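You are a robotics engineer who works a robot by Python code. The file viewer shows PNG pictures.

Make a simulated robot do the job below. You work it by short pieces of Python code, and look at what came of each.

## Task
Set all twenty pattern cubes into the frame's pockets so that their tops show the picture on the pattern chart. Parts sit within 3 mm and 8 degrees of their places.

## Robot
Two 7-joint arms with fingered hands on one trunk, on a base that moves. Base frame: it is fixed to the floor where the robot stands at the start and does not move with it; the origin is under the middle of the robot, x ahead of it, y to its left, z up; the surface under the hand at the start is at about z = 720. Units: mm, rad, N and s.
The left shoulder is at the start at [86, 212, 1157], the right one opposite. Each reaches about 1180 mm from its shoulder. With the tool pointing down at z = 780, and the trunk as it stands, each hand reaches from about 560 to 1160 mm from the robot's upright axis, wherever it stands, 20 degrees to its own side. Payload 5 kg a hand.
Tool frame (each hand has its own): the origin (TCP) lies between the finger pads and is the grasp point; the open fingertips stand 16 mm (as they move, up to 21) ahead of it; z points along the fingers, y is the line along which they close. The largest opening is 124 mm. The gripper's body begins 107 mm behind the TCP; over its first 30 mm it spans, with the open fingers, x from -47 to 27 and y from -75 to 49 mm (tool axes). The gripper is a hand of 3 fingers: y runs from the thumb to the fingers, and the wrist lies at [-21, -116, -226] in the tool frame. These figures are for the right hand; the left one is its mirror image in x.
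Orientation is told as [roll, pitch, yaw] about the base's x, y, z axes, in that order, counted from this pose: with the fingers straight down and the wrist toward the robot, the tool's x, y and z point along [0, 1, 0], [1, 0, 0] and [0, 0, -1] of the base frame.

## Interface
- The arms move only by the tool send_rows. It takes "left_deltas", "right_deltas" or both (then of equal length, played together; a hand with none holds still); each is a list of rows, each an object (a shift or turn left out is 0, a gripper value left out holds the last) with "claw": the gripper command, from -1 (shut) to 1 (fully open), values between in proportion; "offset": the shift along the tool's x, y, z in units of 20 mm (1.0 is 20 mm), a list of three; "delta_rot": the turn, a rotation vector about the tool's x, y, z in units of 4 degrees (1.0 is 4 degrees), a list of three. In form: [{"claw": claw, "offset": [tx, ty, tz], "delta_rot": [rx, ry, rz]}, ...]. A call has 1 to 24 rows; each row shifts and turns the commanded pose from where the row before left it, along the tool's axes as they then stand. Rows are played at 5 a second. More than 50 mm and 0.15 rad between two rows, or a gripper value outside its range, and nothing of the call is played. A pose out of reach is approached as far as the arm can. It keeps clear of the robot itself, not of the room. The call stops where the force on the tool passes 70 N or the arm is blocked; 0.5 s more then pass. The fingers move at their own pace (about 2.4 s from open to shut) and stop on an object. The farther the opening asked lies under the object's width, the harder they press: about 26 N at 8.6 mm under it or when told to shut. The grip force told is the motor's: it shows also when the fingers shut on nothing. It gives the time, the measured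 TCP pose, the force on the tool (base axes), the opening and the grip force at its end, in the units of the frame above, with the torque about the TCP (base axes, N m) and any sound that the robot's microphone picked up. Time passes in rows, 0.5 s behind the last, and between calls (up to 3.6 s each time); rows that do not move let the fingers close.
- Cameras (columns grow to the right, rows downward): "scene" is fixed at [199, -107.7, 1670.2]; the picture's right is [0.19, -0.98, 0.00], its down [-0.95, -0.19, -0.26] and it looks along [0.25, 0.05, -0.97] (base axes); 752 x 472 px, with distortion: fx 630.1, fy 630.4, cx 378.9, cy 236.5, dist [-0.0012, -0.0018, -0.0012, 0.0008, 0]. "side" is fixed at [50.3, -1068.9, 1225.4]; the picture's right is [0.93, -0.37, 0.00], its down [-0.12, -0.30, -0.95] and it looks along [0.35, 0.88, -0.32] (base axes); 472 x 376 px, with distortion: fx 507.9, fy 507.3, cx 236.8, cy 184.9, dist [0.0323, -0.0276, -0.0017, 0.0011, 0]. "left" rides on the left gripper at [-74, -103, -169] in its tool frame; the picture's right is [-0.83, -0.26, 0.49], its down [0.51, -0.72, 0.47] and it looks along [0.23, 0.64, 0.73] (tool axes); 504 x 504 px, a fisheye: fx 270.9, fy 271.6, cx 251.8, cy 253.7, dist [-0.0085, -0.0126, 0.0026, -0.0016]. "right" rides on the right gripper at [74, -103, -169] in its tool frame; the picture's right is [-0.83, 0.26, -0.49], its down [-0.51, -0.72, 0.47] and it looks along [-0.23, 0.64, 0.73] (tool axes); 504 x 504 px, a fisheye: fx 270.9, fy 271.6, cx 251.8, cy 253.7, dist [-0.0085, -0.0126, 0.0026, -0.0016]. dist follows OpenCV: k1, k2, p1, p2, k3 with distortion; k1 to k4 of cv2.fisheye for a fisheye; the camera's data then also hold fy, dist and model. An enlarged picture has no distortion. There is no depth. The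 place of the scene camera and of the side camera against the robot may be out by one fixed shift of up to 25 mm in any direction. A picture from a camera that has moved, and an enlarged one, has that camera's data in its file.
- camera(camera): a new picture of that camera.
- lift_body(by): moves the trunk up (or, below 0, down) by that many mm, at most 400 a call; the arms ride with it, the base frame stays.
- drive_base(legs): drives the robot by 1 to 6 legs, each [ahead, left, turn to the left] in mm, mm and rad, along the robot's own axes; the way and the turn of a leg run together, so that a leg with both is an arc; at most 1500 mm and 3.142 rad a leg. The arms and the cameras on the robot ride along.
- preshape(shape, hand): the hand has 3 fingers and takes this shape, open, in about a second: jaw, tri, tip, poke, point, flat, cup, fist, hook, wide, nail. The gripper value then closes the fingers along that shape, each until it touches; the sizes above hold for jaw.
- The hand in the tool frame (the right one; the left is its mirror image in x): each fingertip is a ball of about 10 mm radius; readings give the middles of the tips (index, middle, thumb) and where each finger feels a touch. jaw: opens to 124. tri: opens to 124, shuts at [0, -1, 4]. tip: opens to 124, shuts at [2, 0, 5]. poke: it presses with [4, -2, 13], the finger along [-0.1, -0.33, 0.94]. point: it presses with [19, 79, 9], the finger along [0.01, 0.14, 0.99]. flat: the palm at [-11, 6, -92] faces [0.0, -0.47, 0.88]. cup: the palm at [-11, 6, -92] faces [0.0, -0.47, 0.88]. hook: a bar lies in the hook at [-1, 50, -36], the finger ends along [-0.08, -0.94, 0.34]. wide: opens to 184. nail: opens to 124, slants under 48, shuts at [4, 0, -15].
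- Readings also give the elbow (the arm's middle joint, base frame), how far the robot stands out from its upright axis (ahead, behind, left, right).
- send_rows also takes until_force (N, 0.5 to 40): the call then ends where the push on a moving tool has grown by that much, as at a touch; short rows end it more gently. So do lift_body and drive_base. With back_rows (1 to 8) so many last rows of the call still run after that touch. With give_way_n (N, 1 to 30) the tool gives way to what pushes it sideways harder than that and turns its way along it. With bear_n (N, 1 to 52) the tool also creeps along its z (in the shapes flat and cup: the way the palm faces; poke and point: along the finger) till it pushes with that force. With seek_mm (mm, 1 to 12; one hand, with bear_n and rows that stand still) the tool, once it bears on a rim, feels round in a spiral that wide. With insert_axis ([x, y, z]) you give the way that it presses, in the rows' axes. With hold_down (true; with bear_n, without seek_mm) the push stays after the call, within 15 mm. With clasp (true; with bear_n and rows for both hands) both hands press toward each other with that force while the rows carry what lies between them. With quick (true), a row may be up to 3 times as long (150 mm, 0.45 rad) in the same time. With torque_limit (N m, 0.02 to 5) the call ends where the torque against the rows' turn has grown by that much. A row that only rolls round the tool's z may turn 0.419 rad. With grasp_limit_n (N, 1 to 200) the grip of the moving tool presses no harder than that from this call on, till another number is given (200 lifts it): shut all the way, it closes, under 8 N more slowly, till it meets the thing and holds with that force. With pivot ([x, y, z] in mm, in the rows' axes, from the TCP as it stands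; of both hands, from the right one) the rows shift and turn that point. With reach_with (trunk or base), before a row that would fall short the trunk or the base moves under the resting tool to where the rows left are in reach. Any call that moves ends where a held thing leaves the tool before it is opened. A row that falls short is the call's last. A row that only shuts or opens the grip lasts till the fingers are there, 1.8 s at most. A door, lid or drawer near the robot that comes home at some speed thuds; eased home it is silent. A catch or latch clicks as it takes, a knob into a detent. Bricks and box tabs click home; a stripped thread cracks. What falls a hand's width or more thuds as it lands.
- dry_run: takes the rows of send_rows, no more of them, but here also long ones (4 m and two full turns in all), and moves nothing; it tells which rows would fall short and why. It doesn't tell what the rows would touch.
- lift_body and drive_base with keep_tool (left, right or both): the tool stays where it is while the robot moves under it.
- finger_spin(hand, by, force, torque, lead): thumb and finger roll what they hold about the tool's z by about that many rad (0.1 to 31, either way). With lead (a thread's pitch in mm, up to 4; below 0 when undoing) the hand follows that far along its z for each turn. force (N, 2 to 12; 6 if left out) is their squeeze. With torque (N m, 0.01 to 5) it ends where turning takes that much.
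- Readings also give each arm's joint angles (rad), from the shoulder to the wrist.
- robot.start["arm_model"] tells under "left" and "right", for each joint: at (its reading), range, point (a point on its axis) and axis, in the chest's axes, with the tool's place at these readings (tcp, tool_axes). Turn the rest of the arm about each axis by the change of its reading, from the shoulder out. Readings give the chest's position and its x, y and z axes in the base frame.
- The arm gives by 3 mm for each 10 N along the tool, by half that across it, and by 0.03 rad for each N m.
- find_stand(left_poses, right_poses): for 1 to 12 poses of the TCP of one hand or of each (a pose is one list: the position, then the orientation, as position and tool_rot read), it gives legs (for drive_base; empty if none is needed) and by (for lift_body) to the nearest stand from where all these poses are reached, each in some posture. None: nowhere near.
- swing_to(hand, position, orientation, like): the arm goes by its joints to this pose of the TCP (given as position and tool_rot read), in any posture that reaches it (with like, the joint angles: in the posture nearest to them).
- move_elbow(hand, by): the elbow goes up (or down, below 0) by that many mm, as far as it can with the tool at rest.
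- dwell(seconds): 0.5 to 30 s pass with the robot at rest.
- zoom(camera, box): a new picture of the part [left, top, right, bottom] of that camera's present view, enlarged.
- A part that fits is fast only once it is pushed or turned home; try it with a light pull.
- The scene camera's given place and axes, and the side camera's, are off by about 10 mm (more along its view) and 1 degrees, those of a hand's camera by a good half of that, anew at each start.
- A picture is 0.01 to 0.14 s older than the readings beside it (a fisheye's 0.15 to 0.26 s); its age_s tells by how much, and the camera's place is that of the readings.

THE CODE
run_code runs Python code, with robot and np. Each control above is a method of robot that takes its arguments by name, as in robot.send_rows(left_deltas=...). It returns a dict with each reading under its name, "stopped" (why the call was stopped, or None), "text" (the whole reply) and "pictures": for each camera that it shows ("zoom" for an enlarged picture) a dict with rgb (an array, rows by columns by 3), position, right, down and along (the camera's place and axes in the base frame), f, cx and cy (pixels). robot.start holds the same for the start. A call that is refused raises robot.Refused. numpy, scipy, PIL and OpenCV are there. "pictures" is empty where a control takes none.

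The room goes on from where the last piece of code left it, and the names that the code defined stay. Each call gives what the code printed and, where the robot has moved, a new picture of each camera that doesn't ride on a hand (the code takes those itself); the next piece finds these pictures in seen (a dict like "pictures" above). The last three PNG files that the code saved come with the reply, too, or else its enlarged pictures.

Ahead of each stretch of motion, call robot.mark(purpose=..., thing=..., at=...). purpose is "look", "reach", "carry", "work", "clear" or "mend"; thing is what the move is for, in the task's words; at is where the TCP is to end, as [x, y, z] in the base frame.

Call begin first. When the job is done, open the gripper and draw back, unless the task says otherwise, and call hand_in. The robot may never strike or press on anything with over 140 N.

Request:
begin()

```text
The code runs in /workdir/runs/start0.
clock: 0.0
left_position: [710.0, 120.5, 939.4]
left_tool_rot: [0.0, 0.002, -0.001]
left_force: [0.4, -0.6, 0.3]
left_torque: [0.0, 0.01, -0.01]
left_finger_gap: 123.6
left_grasp_force: 0.1
left_shape: jaw
left_fingertips: [[-8.8, 70.1, 3.9], [16.8, 71.2, 6.0], [0.0, -71.9, 2.1]]
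left_joint angles: [1.283, 0.375, -0.443, 2.121, 0.405, -1.988, 0.621]
left_elbow: [403.9, 371.4, 836.9]
right_position: [577.9, -383.1, 967.6]
right_tool_rot: [0.0, 0.001, 0.001]
right_force: [0.0, 0.3, -0.6]
right_torque: [0.02, 0.0, -0.01]
right_finger_gap: 123.7
right_grasp_force: 0.1
right_shape: jaw
right_fingertips: [[8.9, 70.8, 4.4], [-16.2, 72.1, 5.3], [-0.3, -71.9, 1.5]]
right_joint angles: [0.555, 1.915, -0.073, 2.346, 1.194, -0.846, 1.026]
right_elbow: [121.9, -663.3, 1314.6]
trunk travel left (down, up): [-350.0, 213.0]
robot x, y, heading: [-3.1, 1.3, 0.004]
stands out: [806.0, 284.0, 459.0, 758.0]
chest position: [69.2, 0.0, 1167.2]
chest axes: [[0.8428, 0.0, -0.5382], [0.0, 1.0, 0.0], [0.5382, 0.0, 0.8428]]
at 0 s; pictures: scene, side
```

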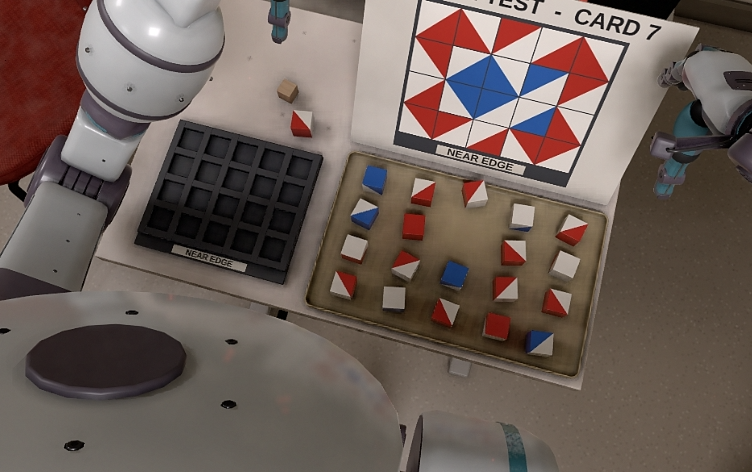

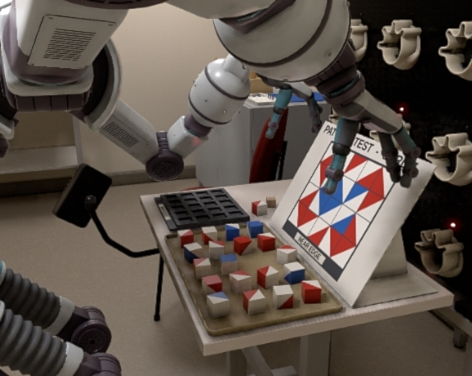

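```python
import numpy as np, cv2
from PIL import Image
print(robot.start.keys())
for k,v in robot.start['pictures'].items():
    print(k,{a:(b if a!='rgb' else b.shape) for a,b in v.items()})
print(robot.start['arm_model'])
z1=robot.zoom(camera='scene',box=[380,0,650,200])
z2=robot.zoom(camera='scene',box=[300,140,620,390])
z3=robot.zoom(camera='scene',box=[120,70,340,300])
for z in (z1,z2,z3):
    p=z['pictures']['zoom']; print({a:(b if a!='rgb' else b.shape) for a,b in p.items()})
```

```text
dict_keys(['stopped', 'text', 'clock', 'left_position', 'left_tool_rot', 'left_force', 'left_torque', 'left_finger_gap', 'left_grasp_force', 'left_shape', 'left_fingertips', 'left_joint angles', 'left_elbow', 'right_position', 'right_tool_rot', 'right_force', 'right_torque', 'right_finger_gap', 'right_grasp_force', 'right_shape', 'right_fingertips', 'right_joint angles', 'right_elbow', 'trunk travel left (down, up)', 'robot x, y, heading', 'stands out', 'chest position', 'chest axes', 'pictures', 'arm_model'])
scene {'position': array([ 199. , -107.7, 1670.2]), 'right': array([ 0.1915, -0.9815,  0.    ]), 'down': array([-0.9489, -0.1852, -0.2556]), 'along': array([ 0.2508,  0.0489, -0.9668]), 'f': 630.1, 'cx': 378.9, 'cy': 236.5, 'fy': 630.4, 'dist': array([-0.0012, -0.0018, -0.0012,  0.0008,  0.    ]), 'model': 'radial', 'age_s': 0.108, 'rgb': (472, 752, 3)}
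right {'position': array([ 475.1, -309.3, 1133.9]), 'right': array([ 0.2625, -0.8302,  0.492 ]), 'down': array([-0.7201, -0.5079, -0.4728]), 'along': array([ 0.6424, -0.2302, -0.7311]), 'f': 270.9, 'cx': 251.8, 'cy': 253.7, 'fy': 271.6, 'dist': array([-0.0085, -0.0126,  0.0026, -0.0016]), 'model': 'fisheye', 'age_s': 0.226, 'rgb': (504, 504, 3)}
left {'position': array([ 607.4,   45.9, 1108.7]), 'right': array([-0.2618, -0.8296, -0.4931]), 'down': array([-0.722 ,  0.5074, -0.4704]), 'along': array([ 0.6404,  0.2329, -0.7318]), 'f': 270.9, 'cx': 251.8, 'cy': 253.7, 'fy': 271.6, 'dist': array([-0.0085, -0.0126,  0.0026, -0.0016]), 'model': 'fisheye', 'age_s': 0.205, 'rgb': (504, 504, 3)}
side {'position': array([   50.3, -1068.9,  1225.4]), 'right': array([ 0.9271, -0.3747,  0.    ]), 'down': array([-0.1203, -0.2975, -0.9471]), 'along': array([ 0.3549,  0.8781, -0.3209]), 'f': 507.9, 'cx': 236.8, 'cy': 184.9, 'fy': 507.3, 'dist': array([ 0.0323, -0.0276, -0.0017,  0.0011,  0.    ]), 'model': 'radial', 'age_s': 0.109, 'rgb': (376, 472, 3)}
{'left': {'at': [1.28334, 0.37577, -0.44314, 2.12127, 0.40527, -1.98793, 0.62116], 'range': [[-1.15192, 2.96706], [-0.40143, 2.56563], [-2.56563, 2.56563], [0.03491, 2.51327], [-2.86234, 2.86234], [-2.00713, 2.00713], [-3.00197, 3.00197]], 'point': [[20.0, 127.9, 0.0], [20.0, 211.7, 0.0], [148.0, 264.4, -37.9], [461.4, 372.9, -96.7], [479.4, 301.5, 29.1], [443.5, 141.8, 280.9], [495.0, 141.8, 261.6]], 'axis': [[0.0, -1.0, 0.0], [0.2835, 0.0, 0.959], [-0.8921, -0.367, 0.2637], [0.1963, -0.8404, -0.5052], [0.1197, 0.5319, -0.8383], [-0.2032, -0.8133, -0.5451], [-0.9369, -0.0001, 0.3495]], 'slides': [False, False, False, False, False, False, False], 'tcp': [662.4, 120.5, 153.1], 'tool_axes': [[-0.0002, 1.0, -0.0001], [0.843, 0.0002, 0.5379],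 [0.5379, 0.0, -0.843]]}, 'right': {'at': [0.55414, 1.9148, -0.07278, 2.3459, 1.1945, -0.84736, 1.02643], 'range': [[-1.15192, 2.96706], [-0.40143, 2.56563], [-2.56563, 2.56563], [0.03491, 2.51327], [-2.86234, 2.86234], [-2.00713, 2.00713], [-3.00197, 3.00197]], 'point': [[20.0, -128.0, 0.0], [20.0, -211.7, 0.0], [-5.5, -346.8, 41.2], [-33.2, -663.0, 154.0], [91.3, -597.1, 191.8], [318.2, -404.6, 231.6], [369.8, -404.5, 212.4]], 'axis': [[0.0, -1.0, 0.0], [-0.8503, 0.0, -0.5263], [-0.1775, -0.9414, 0.2868], [-0.4323, 0.3364, 0.8367], [0.7557, 0.6413, 0.1326], [0.2987, -0.5178, 0.8017], [0.9371, 0.0001, -0.3491]], 'slides': [False, False, False, False, False, False, False], 'tcp': [537.2, -383.2, 103.9], 'tool_axes': [[-0.0002, 1.0, -0.0001], [0.8427, 0.0002, 0.5383], [0.5383, 0.0, -0.8427]]}}
{'position': array([ 199. , -107.7, 1670.2]), 'right': array([ 0.1915, -0.9815,  0.    ]), 'down': array([-0.9489, -0.1852, -0.2556]), 'along': array([ 0.2508,  0.0489, -0.9668]), 'f': 1487.6, 'cx': 54.9, 'cy': 557.3, 'age_s': 0.108, 'rgb': (472, 752, 3)}
{'position': array([ 199. , -107.7, 1670.2]), 'right': array([ 0.1915, -0.9815,  0.    ]), 'down': array([-0.9489, -0.1852, -0.2556]), 'along': array([ 0.2508,  0.0489, -0.9668]), 'f': 1188.1, 'cx': 223.1, 'cy': 181.8, 'age_s': 0.108, 'rgb': (472, 752, 3)}
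{'position': array([ 199. , -107.7, 1670.2]), 'right': array([ 0.1915, -0.9815,  0.    ]), 'down': array([-0.9489, -0.1852, -0.2556]), 'along': array([ 0.2508,  0.0489, -0.9668]), 'f': 1292.1, 'cx': 681.6, 'cy': 340.9, 'age_s': 0.108, 'rgb': (472, 752, 3)}
at 0 s; pictures: 002_zoom.png, 003_zoom.png, 004_zoom.png
```

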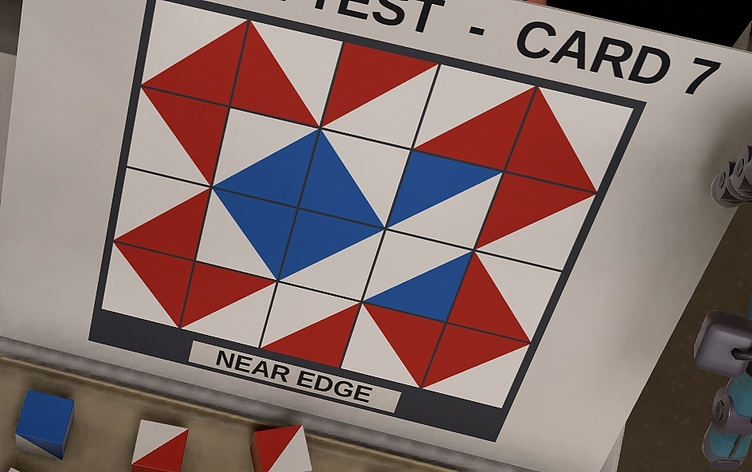

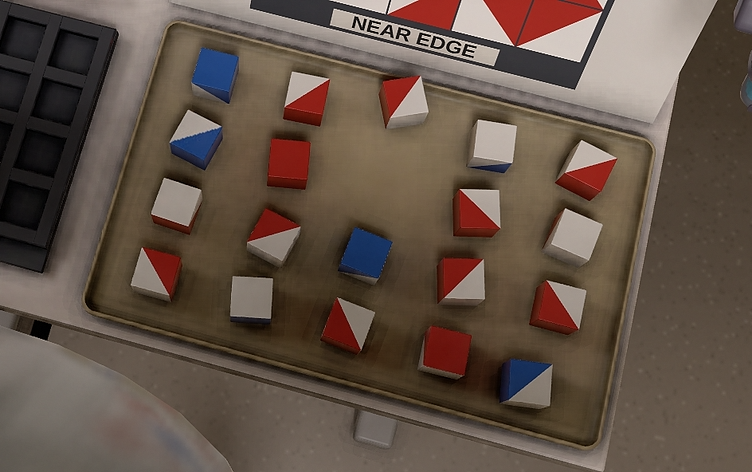

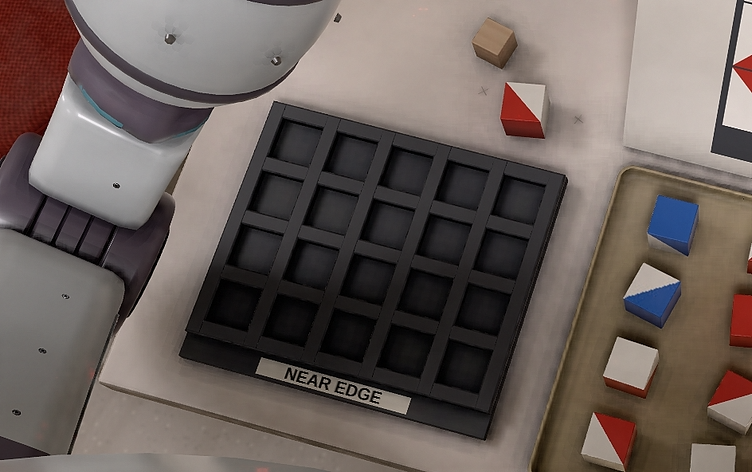

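```python
import os
print(os.getcwd(), os.listdir('.'))
def save(img,name):
    Image.fromarray(np.ascontiguousarray(img).astype(np.uint8)).save(name)
Z={}
def zoom(cam,box):
    return robot.zoom(camera=cam,box=box)['pictures']['zoom']
Z['s1']=zoom('side',[150,180,350,340])
save(Z['s1']['rgb'],'side1.png')
l=robot.camera(camera='left')['pictures']['left']; r=robot.camera(camera='right')['pictures']['right']
save(cv2.resize(l['rgb'],None,fx=2,fy=2,interpolation=cv2.INTER_CUBIC),'l.png'); save(cv2.resize(r['rgb'],None,fx=2,fy=2,interpolation=cv2.INTER_CUBIC),'r.png')
```

```text
/workdir/runs/start0 ['now.json', '.link', '.new', '.mark', '.shown', 'printed.txt', 'pics']
at 0 s; pictures: side1.png, l.png, r.png
```

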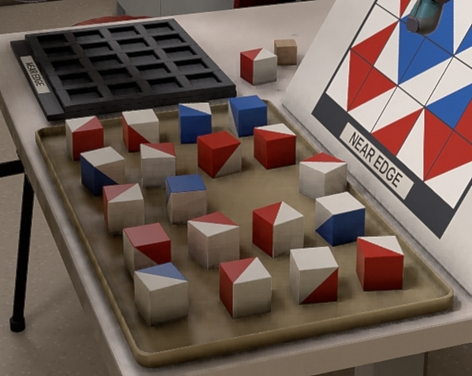

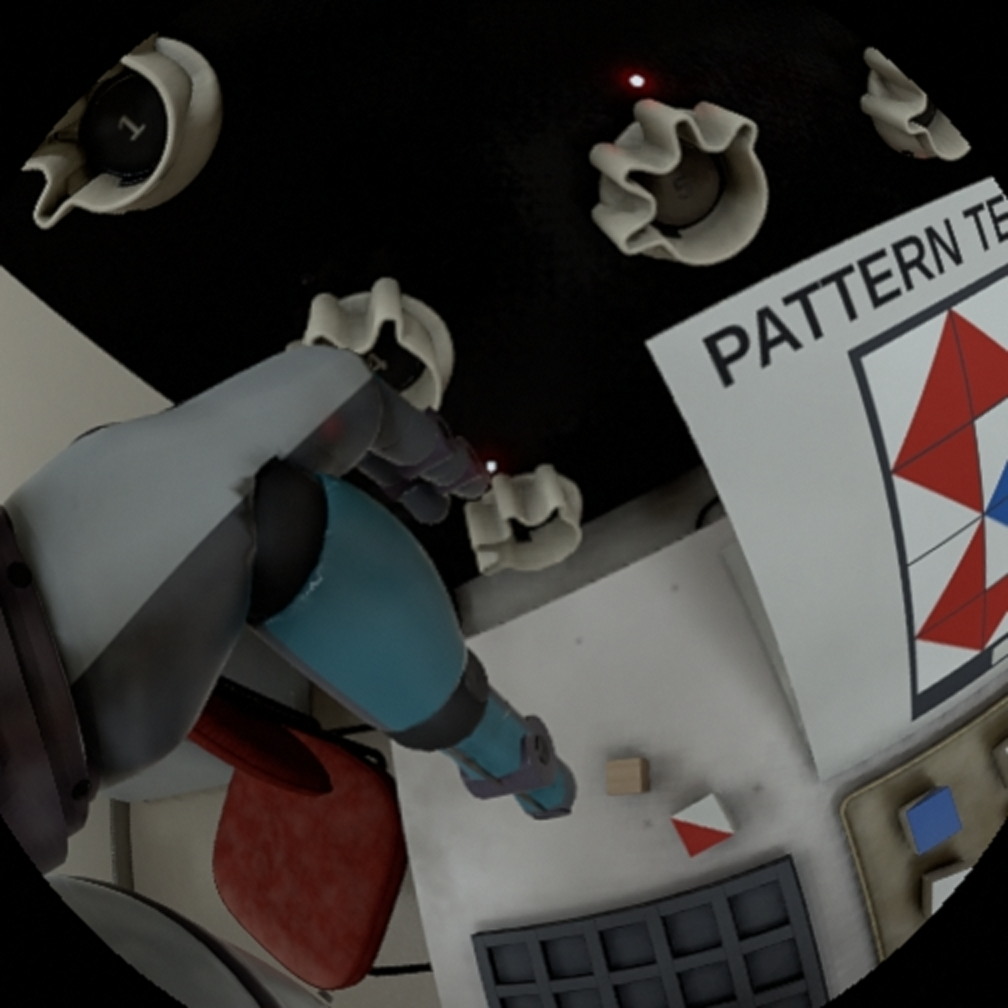

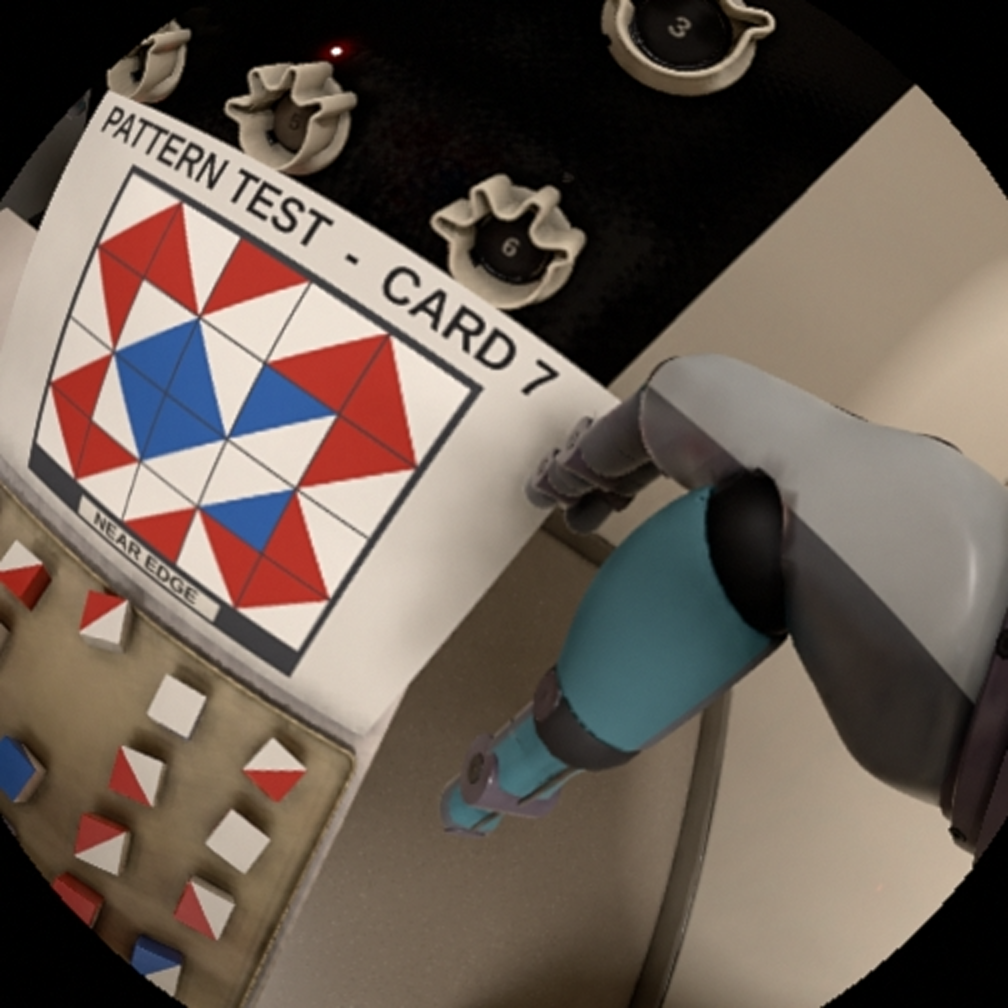

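```python
S0=robot.start['pictures']
cubes_px={ 'A':(375,179),'B':(424,191),'C':(475,193),'D':(523,215),'E':(572,228),
 'F':(364,213),'G':(414,225),'H':(514,251),'I':(565,264),
 'J':(354,248),'K':(405,265),'L':(454,275),'M':(506,288),'N':(557,302),
 'O':(343,285),'P':(394,298),'Q':(445,312),'R':(496,326),'S':(540,342),'T':(302,123)}
ZS={}
tiles=[]
for k,(u,v) in cubes_px.items():
    z=zoom('scene',[u-62,v-39,u+63,v+39]); ZS[k]=z
    t=z['rgb'][236-130:236+130,376-130:376+130].copy()
    t=np.clip(255*(t/255.)**0.7,0,255).astype(np.uint8)
    cv2.putText(t,k,(5,25),0,0.9,(255,255,0),2)
    tiles.append(t)
m=np.vstack([np.hstack(tiles[i*5:i*5+5]) for i in range(4)])
save(m,'m_scene.png')
a=zoom('side',[165,215,265,295]); b=zoom('side',[185,260,285,340]); c=zoom('side',[230,215,330,295]); d=zoom('side',[235,255,335,335])
ZD=[a,b,c,d]
m=np.vstack([np.hstack([a['rgb'],c['rgb']]),np.hstack([b['rgb'],d['rgb']])])
save(cv2.resize(np.clip(255*(m/255.)**0.7,0,255).astype(np.uint8),None,fx=1.5,fy=1.5,interpolation=cv2.INTER_CUBIC),'m_side.png')
```

```text
at 0 s; pictures: m_scene.png, m_side.png
```

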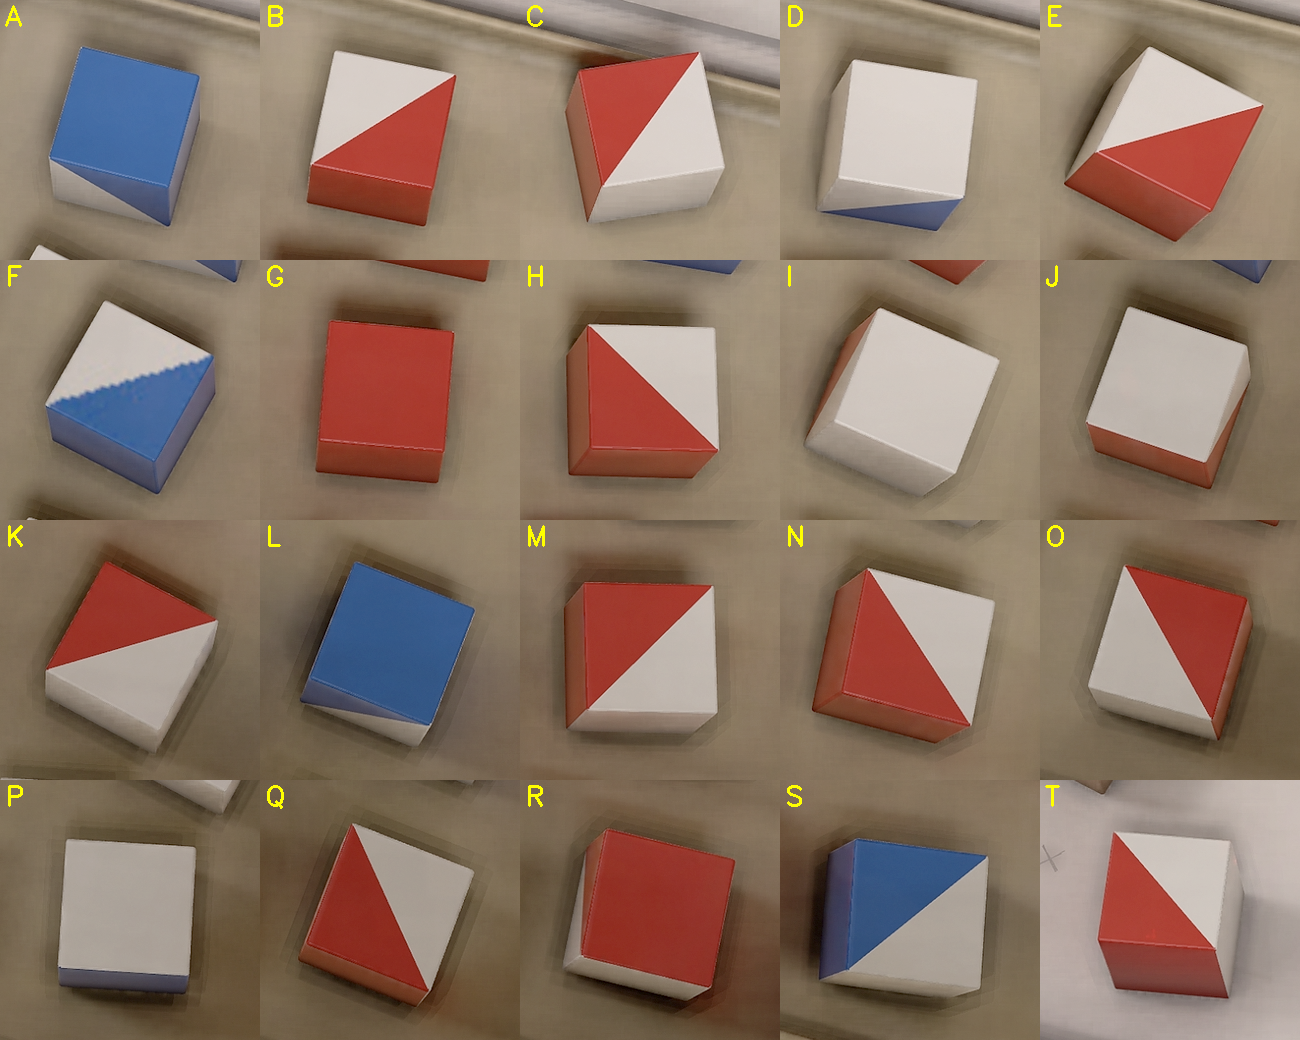

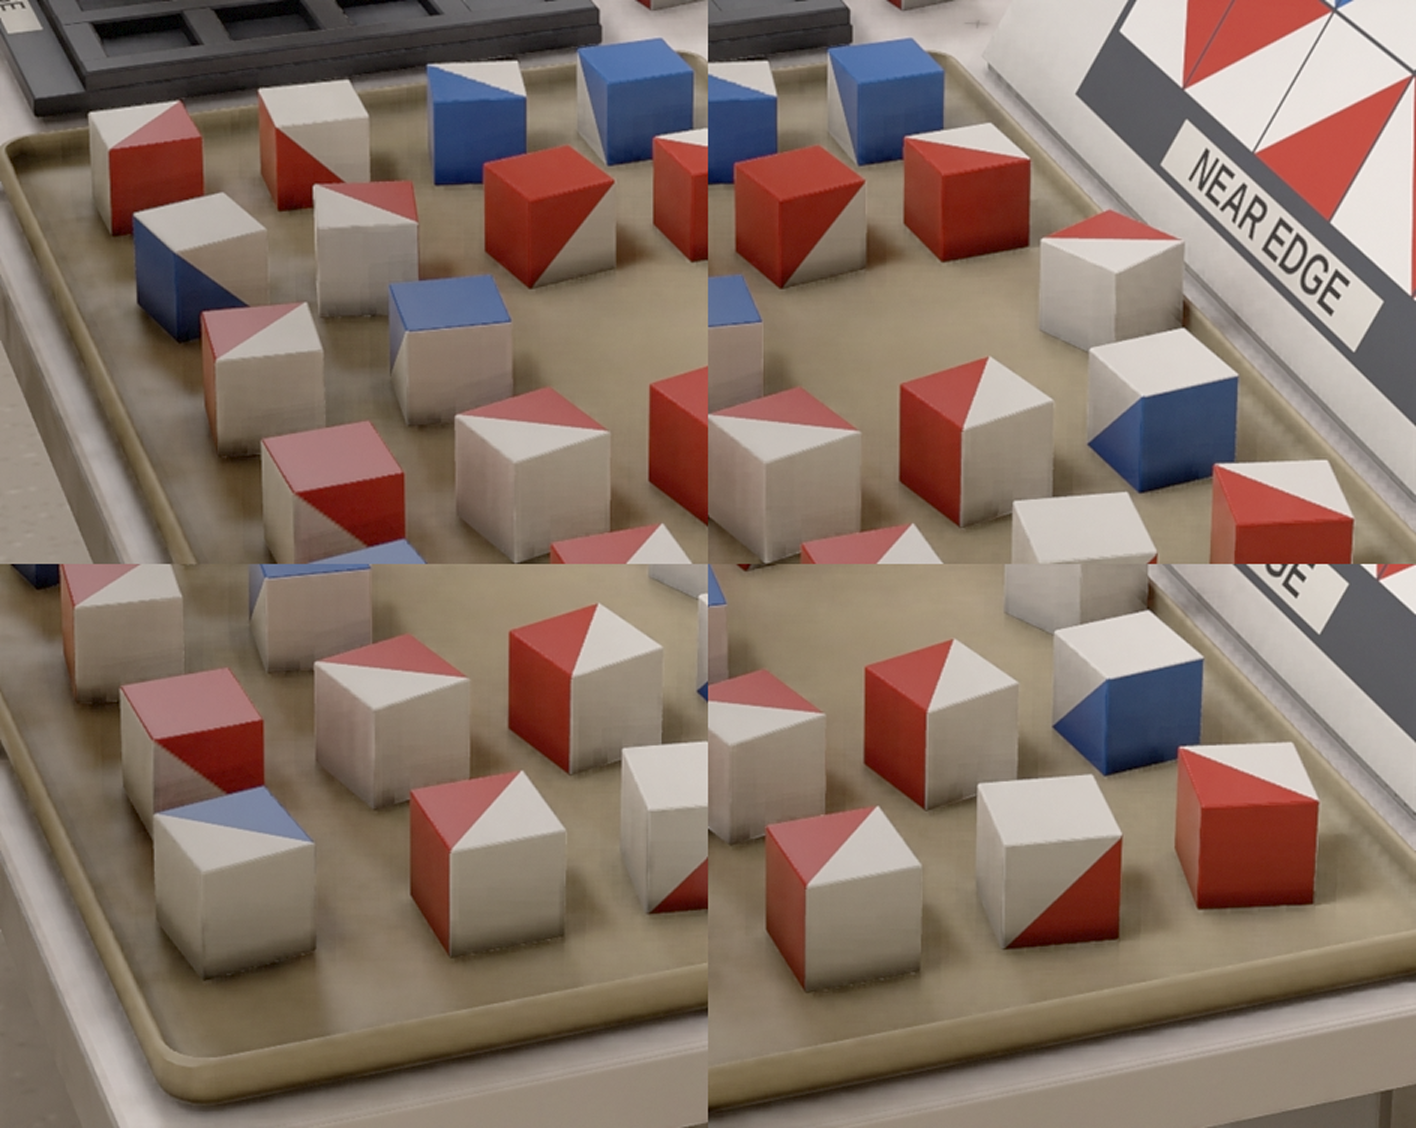

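```python
def camR(c): return np.array([c['right'],c['down'],c['along']],float)
def proj(P,c):
    P=np.atleast_2d(np.array(P,float)); q=(P-c['position'])@camR(c).T
    fx=c['f']; fy=c.get('fy',fx); m=c.get('model',None)
    if m=='fisheye':
        r=np.hypot(q[:,0],q[:,1]); th=np.arctan2(r,q[:,2]); k=c['dist']
        td=th*(1+k[0]*th**2+k[1]*th**4+k[2]*th**6+k[3]*th**8)
        x=q[:,0]/np.maximum(r,1e-9)*td; y=q[:,1]/np.maximum(r,1e-9)*td
    else:
        x=q[:,0]/q[:,2]; y=q[:,1]/q[:,2]
        if m=='radial':
            k1,k2,p1,p2,k3=c['dist']; r2=x*x+y*y; s=1+k1*r2+k2*r2**2+k3*r2**3
            x,y=x*s+2*p1*x*y+p2*(r2+2*x*x), y*s+p1*(r2+2*y*y)+2*p2*x*y
    return np.stack([fx*x+c['cx'],fy*y+c['cy']],1)
def ray(px,c):
    px=np.atleast_2d(np.array(px,float)); fx=c['f']; fy=c.get('fy',fx); m=c.get('model',None)
    x=(px[:,0]-c['cx'])/fx; y=(px[:,1]-c['cy'])/fy
    if m=='fisheye':
        td=np.hypot(x,y); th=td.copy(); k=c['dist']
        for _ in range(20): th=td/(1+k[0]*th**2+k[1]*th**4+k[2]*th**6+k[3]*th**8)
        d=np.stack([x/np.maximum(td,1e-9)*np.sin(th),y/np.maximum(td,1e-9)*np.sin(th),np.cos(th)],1)
    else:
        if m=='radial':
            K=np.array([[fx,0,c['cx']],[0,fy,c['cy']],[0,0,1]])
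            u=cv2.undistortPoints(px.reshape(-1,1,2),K,np.array(c['dist'],float)).reshape(-1,2); x,y=u[:,0],u[:,1]
        d=np.stack([x,y,np.ones_like(x)],1)
    d=d@camR(c); return d/np.linalg.norm(d,axis=1,keepdims=True)
def hit(px,c,z):
    d=ray(px,c); t=(z-c['position'][2])/d[:,2]; return c['position']+d*t[:,None]
def gam(im,g=0.6): return np.clip(255*(im/255.)**g,0,255).astype(np.uint8)
for k,(u,v) in cubes_px.items(): print(k,hit([376,220],ZS[k],752).round(0))
print(hit([[181,119],[323,155],[285,285],[135,243]],S0['scene'],730).round(0))
ZF=zoom('scene',[125,110,335,295])
save(cv2.resize(gam(ZF['rgb'],0.5),None,fx=2,fy=2,interpolation=cv2.INTER_CUBIC),'f1.png')
ZF2=zoom('side',[150,175,260,245])
save(cv2.resize(gam(ZF2['rgb'],0.5),None,fx=3,fy=3,interpolation=cv2.INTER_CUBIC),'f2.png')
ZF3=zoom('side',[225,180,300,235])
save(cv2.resize(gam(ZF3['rgb'],0.5),None,fx=3,fy=3,interpolation=cv2.INTER_CUBIC),'f3.png')
```

```text
A [[530. -38. 752.]]
B [[ 526. -115.  752.]]
C [[ 537. -193.  752.]]
D [[ 517. -270.  752.]]
E [[ 510. -346.  752.]]
F [[473. -32. 752.]]
G [[ 469. -110.  752.]]
H [[ 458. -264.  752.]]
I [[ 453. -342.  752.]]
J [[417. -28. 752.]]
K [[ 406. -108.  752.]]
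L [[ 405. -182.  752.]]
M [[ 400. -261.  752.]]
N [[ 394. -337.  752.]]
O [[358. -23. 752.]]
P [[ 354. -101.  752.]]
Q [[ 348. -178.  752.]]
R [[ 342. -254.  752.]]
S [[ 331. -320.  752.]]
T [[601.  94. 752.]]
[[575. 293. 730.]
 [558.  53. 730.]
 [341.  65. 730.]
 [361. 307. 730.]]
at 0 s; pictures: f1.png, f2.png, f3.png
```

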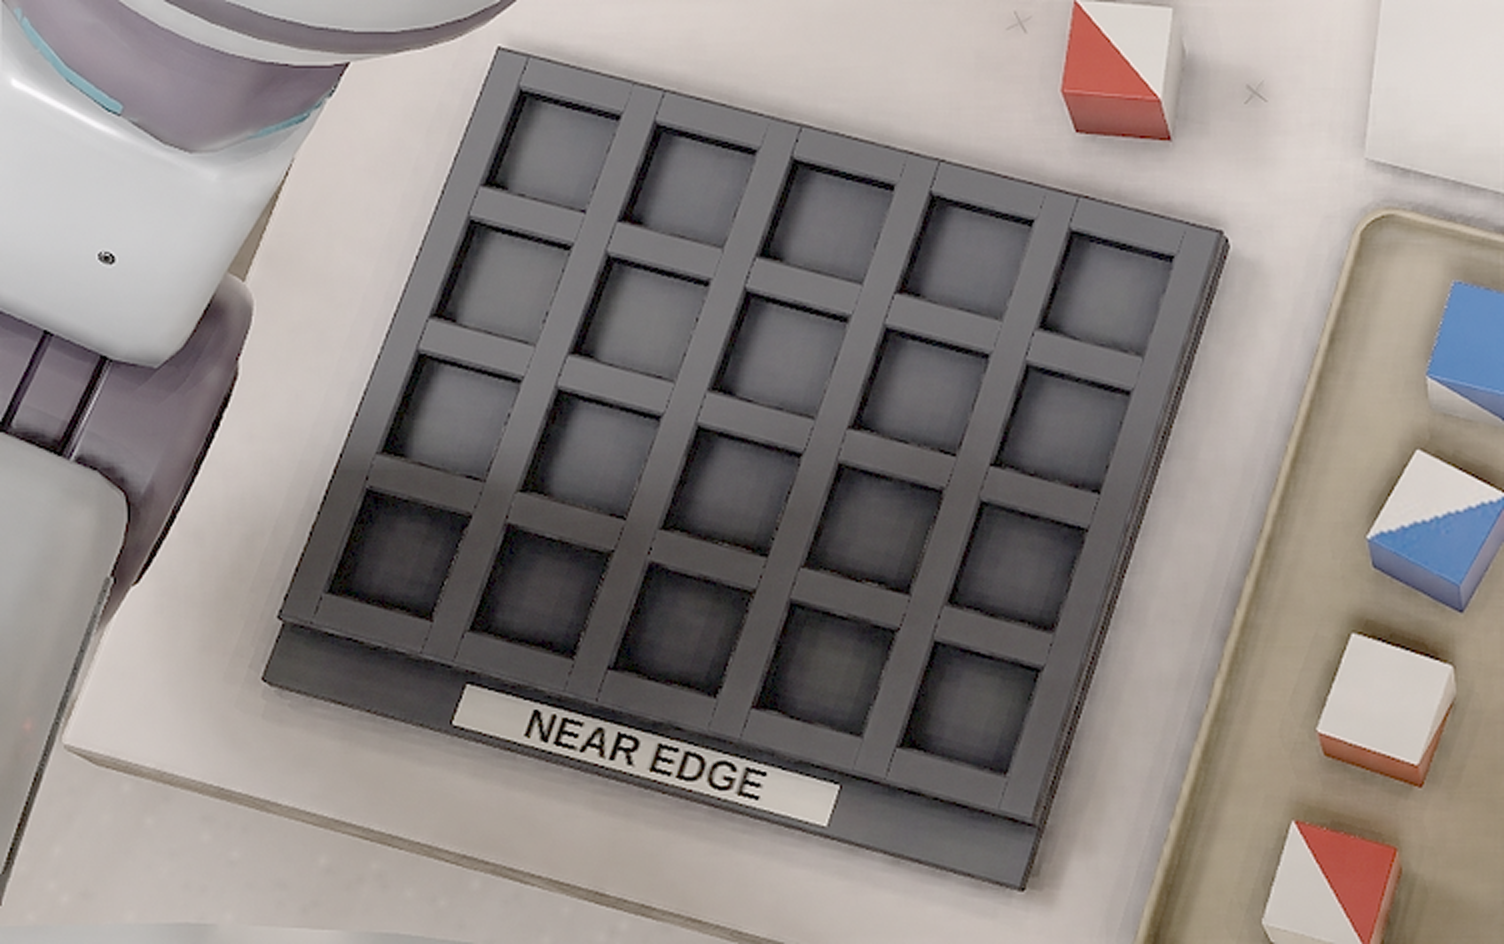

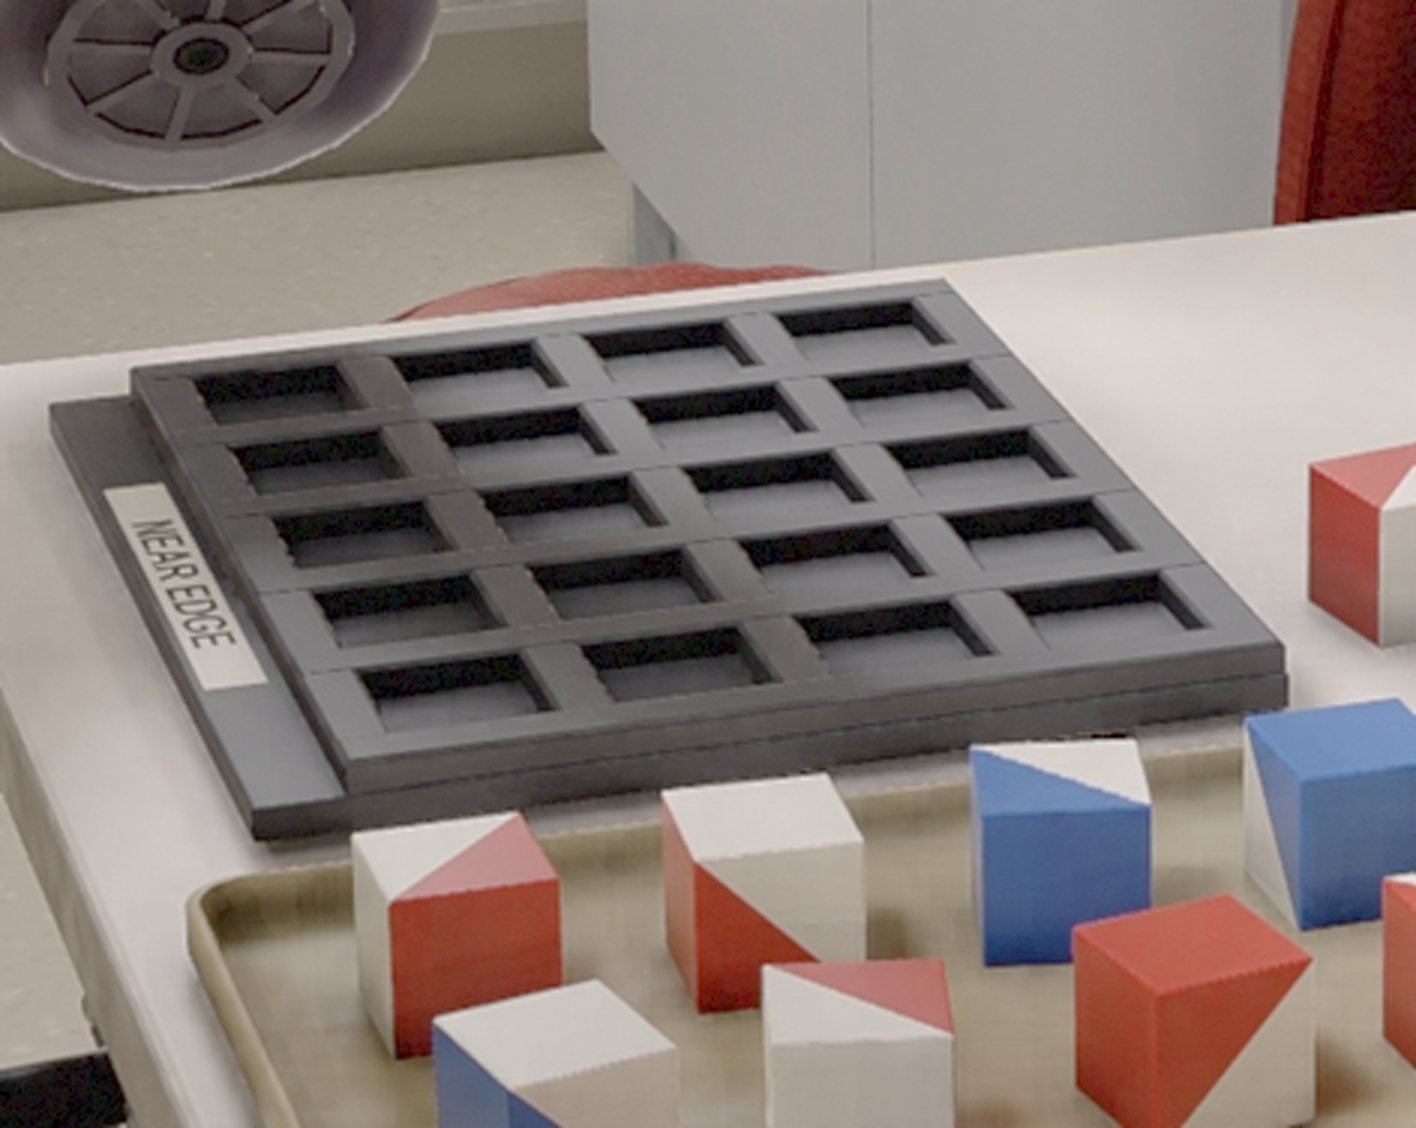

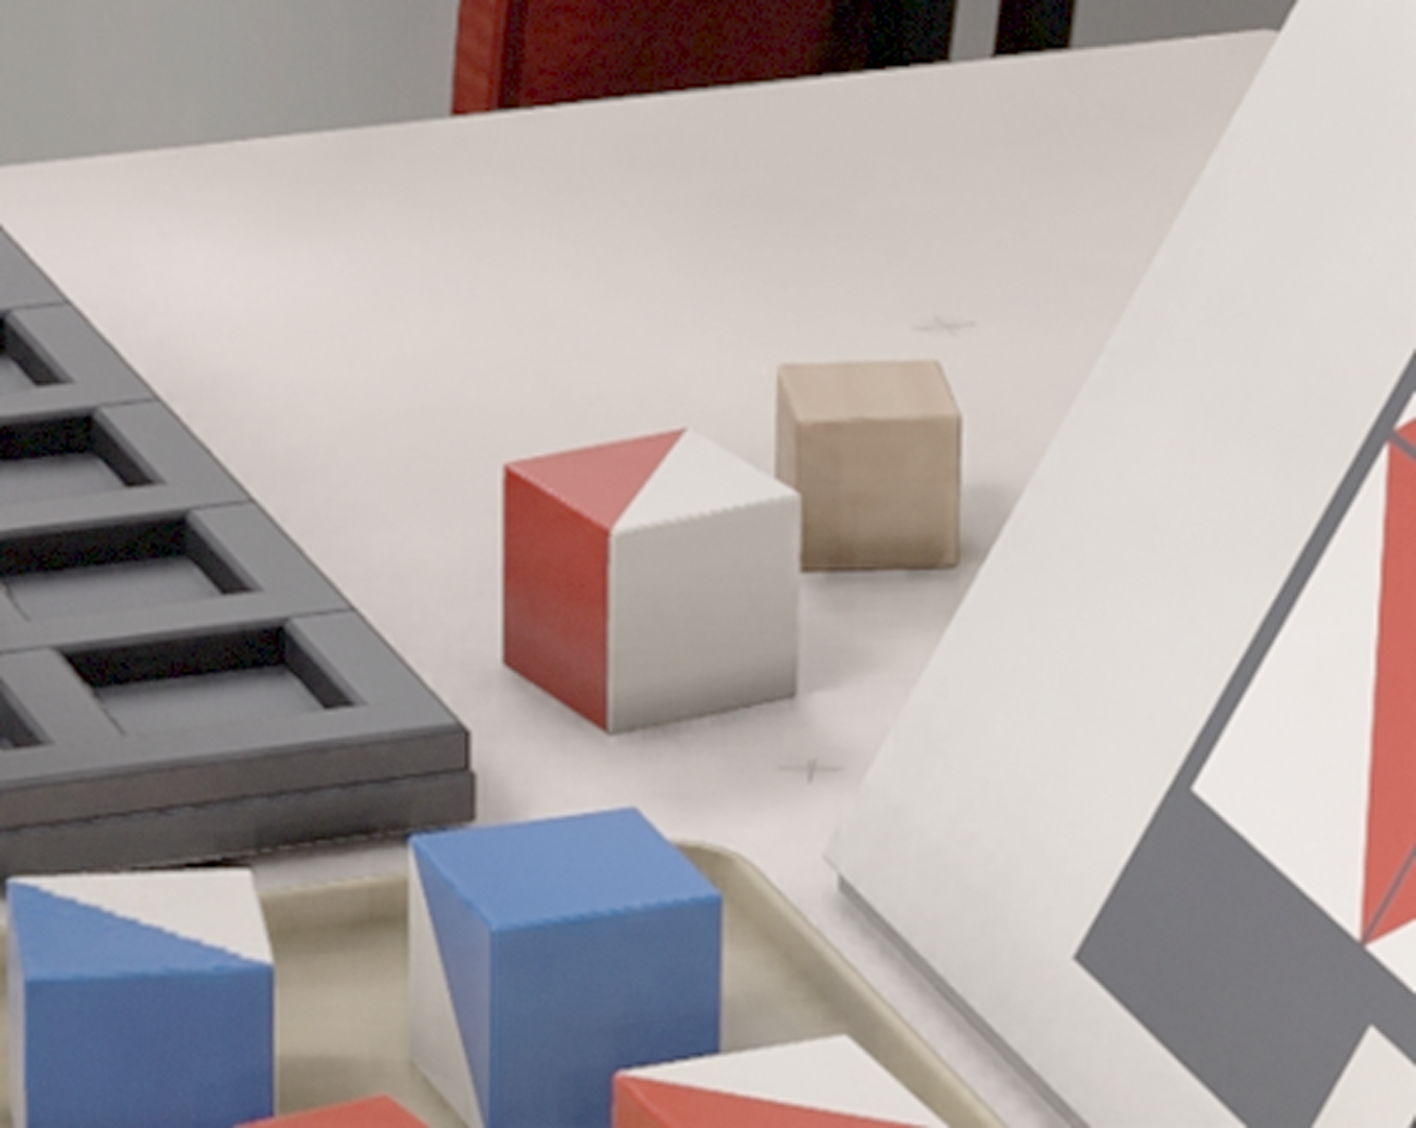

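```python
np.set_printoptions(suppress=True,linewidth=200,precision=3)
def up(px,s): return (np.array(px,float)+0.5)/s-0.5
fc=hit(up([[498,46],[1223,231],[1032,822],[279,618]],2),ZF,732)
print(fc.round(1),[np.linalg.norm(fc[i]-fc[(i+1)%4]).round(1) for i in range(4)])
for pk in ([[519,87],[620,113],[586,211],[483,184]],[[1071,229],[1174,255],[1143,356],[1039,329]],[[934,641],[1042,670],[1007,773],[901,745]],[[363,486],[470,514],[433,620],[327,591]]):
    q=hit(up(pk,2),ZF,732); print(q.mean(0).round(1),[np.linalg.norm(q[i]-q[(i+1)%4]).round(1) for i in range(4)])
def tile(k,pts):
    i=list(cubes_px).index(k); p=np.array(pts,float)-[260*(i%5),260*(i//5)]+[376-130,236-130]; return p
for k,pts in dict(H=[[588,324],[714,327],[718,449],[590,447]],P=[[66,839],[196,847],[189,975],[59,967]],T=[[1113,832],[1229,840],[1216,948],[1099,939]],A=[[81,46],[199,76],[169,187],[50,157]]).items():
    q=hit(tile(k,pts),ZS[k],752); print(k,q.mean(0).round(1),[np.linalg.norm(q[i]-q[(i+1)%4]).round(1) for i in range(4)])
def tri(obs):
    A=np.zeros((3,3));b=np.zeros(3)
    for px,c in obs:
        d=ray(px,c)[0]; M=np.eye(3)-np.outer(d,d); A+=M; b+=M@c['position']
    P=np.linalg.solve(A,b); return P,[np.linalg.norm(np.cross(ray(px,c)[0],P-c['position'])).round(1) for px,c in obs]
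for a,b in zip([[498,46],[1223,231],[1032,822],[279,618]],[[944,279],[1283,643],[347,761],[130,369]]):
    print(tri([(up(a,2),ZF),(up(b,3),ZF2)]))
# heights
for a,b in (([611,531],[610,733]),([468,729],[469,768]),([468,729],[473,815])):
    P=hit(up(a,3),ZF3,752 if a[0]==611 else 732)[0]; d=ray(up(b,3),ZF3)[0]; t=np.linalg.norm(P[:2]-ZF3['position'][:2])/np.linalg.norm(d[:2]); print(P,P[2]-(ZF3['position']+d*t)[2])
```

```text
[[573.7 293.8 732. ]
 [556.3  54.2 732. ]
 [361.3  69.7 732. ]
 [379.  307.9 732. ]] [np.float64(240.2), np.float64(195.6), np.float64(238.8), np.float64(195.2)]
[543.  267.6 732. ] [np.float64(33.8), np.float64(34.2), np.float64(34.2), np.float64(34.1)]
[529.5  85.4 732. ] [np.float64(33.6), np.float64(34.5), np.float64(33.7), np.float64(34.4)]
[392.1  95.8 732. ] [np.float64(34.2), np.float64(33.1), np.float64(33.2), np.float64(33.3)]
[405.9 278.2 732. ] [np.float64(34.7), np.float64(34.6), np.float64(34.2), np.float64(34.3)]
H [ 454.9 -265.4  752. ] [np.float64(31.5), np.float64(31.2), np.float64(31.7), np.float64(31.5)]
P [ 350.4 -100.9  752. ] [np.float64(32.0), np.float64(31.6), np.float64(31.7), np.float64(31.6)]
T [601.6  95.8 752. ] [np.float64(30.9), np.float64(31.0), np.float64(30.9), np.float64(30.8)]
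A [529.6 -36.5 752. ] [np.float64(31.5), np.float64(31.2), np.float64(31.5), np.float64(31.3)]
(array([567.933, 298.686, 723.454]), [np.float64(8.9), np.float64(8.9)])
(array([550.281,  57.239, 725.008]), [np.float64(8.4), np.float64(8.4)])
(array([356.682,  72.598, 722.49 ]), [np.float64(6.3), np.float64(6.3)])
(array([374.054, 314.   , 720.459]), [np.float64(7.2), np.float64(7.2)])
[560.011  50.596 752.   ] 29.869463013645372
[532.976  37.058 732.   ] 5.706823657205177
[532.976  37.058 732.   ] 12.601147346430139
at 0 s; pictures: none, as the robot has not moved
```

```python
import time, scipy
print(os.cpu_count(), scipy.__version__, cv2.__version__)
ZC=z1['pictures']['zoom']
H=cv2.getPerspectiveTransform(np.float32([[155,-1],[634,107],[502,408],[101,309]]),np.float32([[50,50],[550,50],[550,450],[50,450]]))
ch=cv2.warpPerspective(ZC['rgb'],H,(600,540)); save(ch,'chart.png')
TARGET={}
for r_ in range(4):
    row=[]
    for c_ in range(5):
        x0,y0=50+100*c_,50+100*r_
        def col(dx,dy):
            p=ch[y0+dy-4:y0+dy+4,x0+dx-4:x0+dx+4].reshape(-1,3).mean(0)
            return 'r' if p[0]>1.8*p[2] else ('b' if p[2]>1.8*p[0] else 'w')
        t,b_,l_,rr=col(50,18),col(50,82),col(18,50),col(82,50)
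        cl=[q for q in (t,b_) if q!='w']; assert len(cl)==1 and (l_=='w')!=(rr=='w')
        TARGET[(r_,c_)]=(cl[0],('T' if t!='w' else 'B')+('L' if l_!='w' else 'R')); row.append(TARGET[(r_,c_)])
    print(row)
a=zoom('side',[290,60,450,210]); save(cv2.resize(gam(a['rgb'],0.7),None,fx=2.5,fy=2.5,interpolation=cv2.INTER_CUBIC),'hand_side.png')
save(cv2.resize(gam(S0['side']['rgb'],0.6),None,fx=2.5,fy=2.5,interpolation=cv2.INTER_CUBIC),'side_all.png')
print([m for m in dir(robot) if not m.startswith('_')])
```

```text
2 1.16.1 4.12.0
[('r', 'BR'), ('r', 'BL'), ('r', 'TL'), ('r', 'BR'), ('r', 'BL')]
[('r', 'TR'), ('b', 'BR'), ('b', 'BL'), ('b', 'TL'), ('r', 'TL')]
[('r', 'BR'), ('b', 'TR'), ('b', 'TL'), ('b', 'BR'), ('r', 'BL')]
[('r', 'TR'), ('r', 'TL'), ('r', 'BR'), ('r', 'TR'), ('r', 'TL')]
['Refused', 'start']
at 0 s; pictures: chart.png, hand_side.png, side_all.png
```

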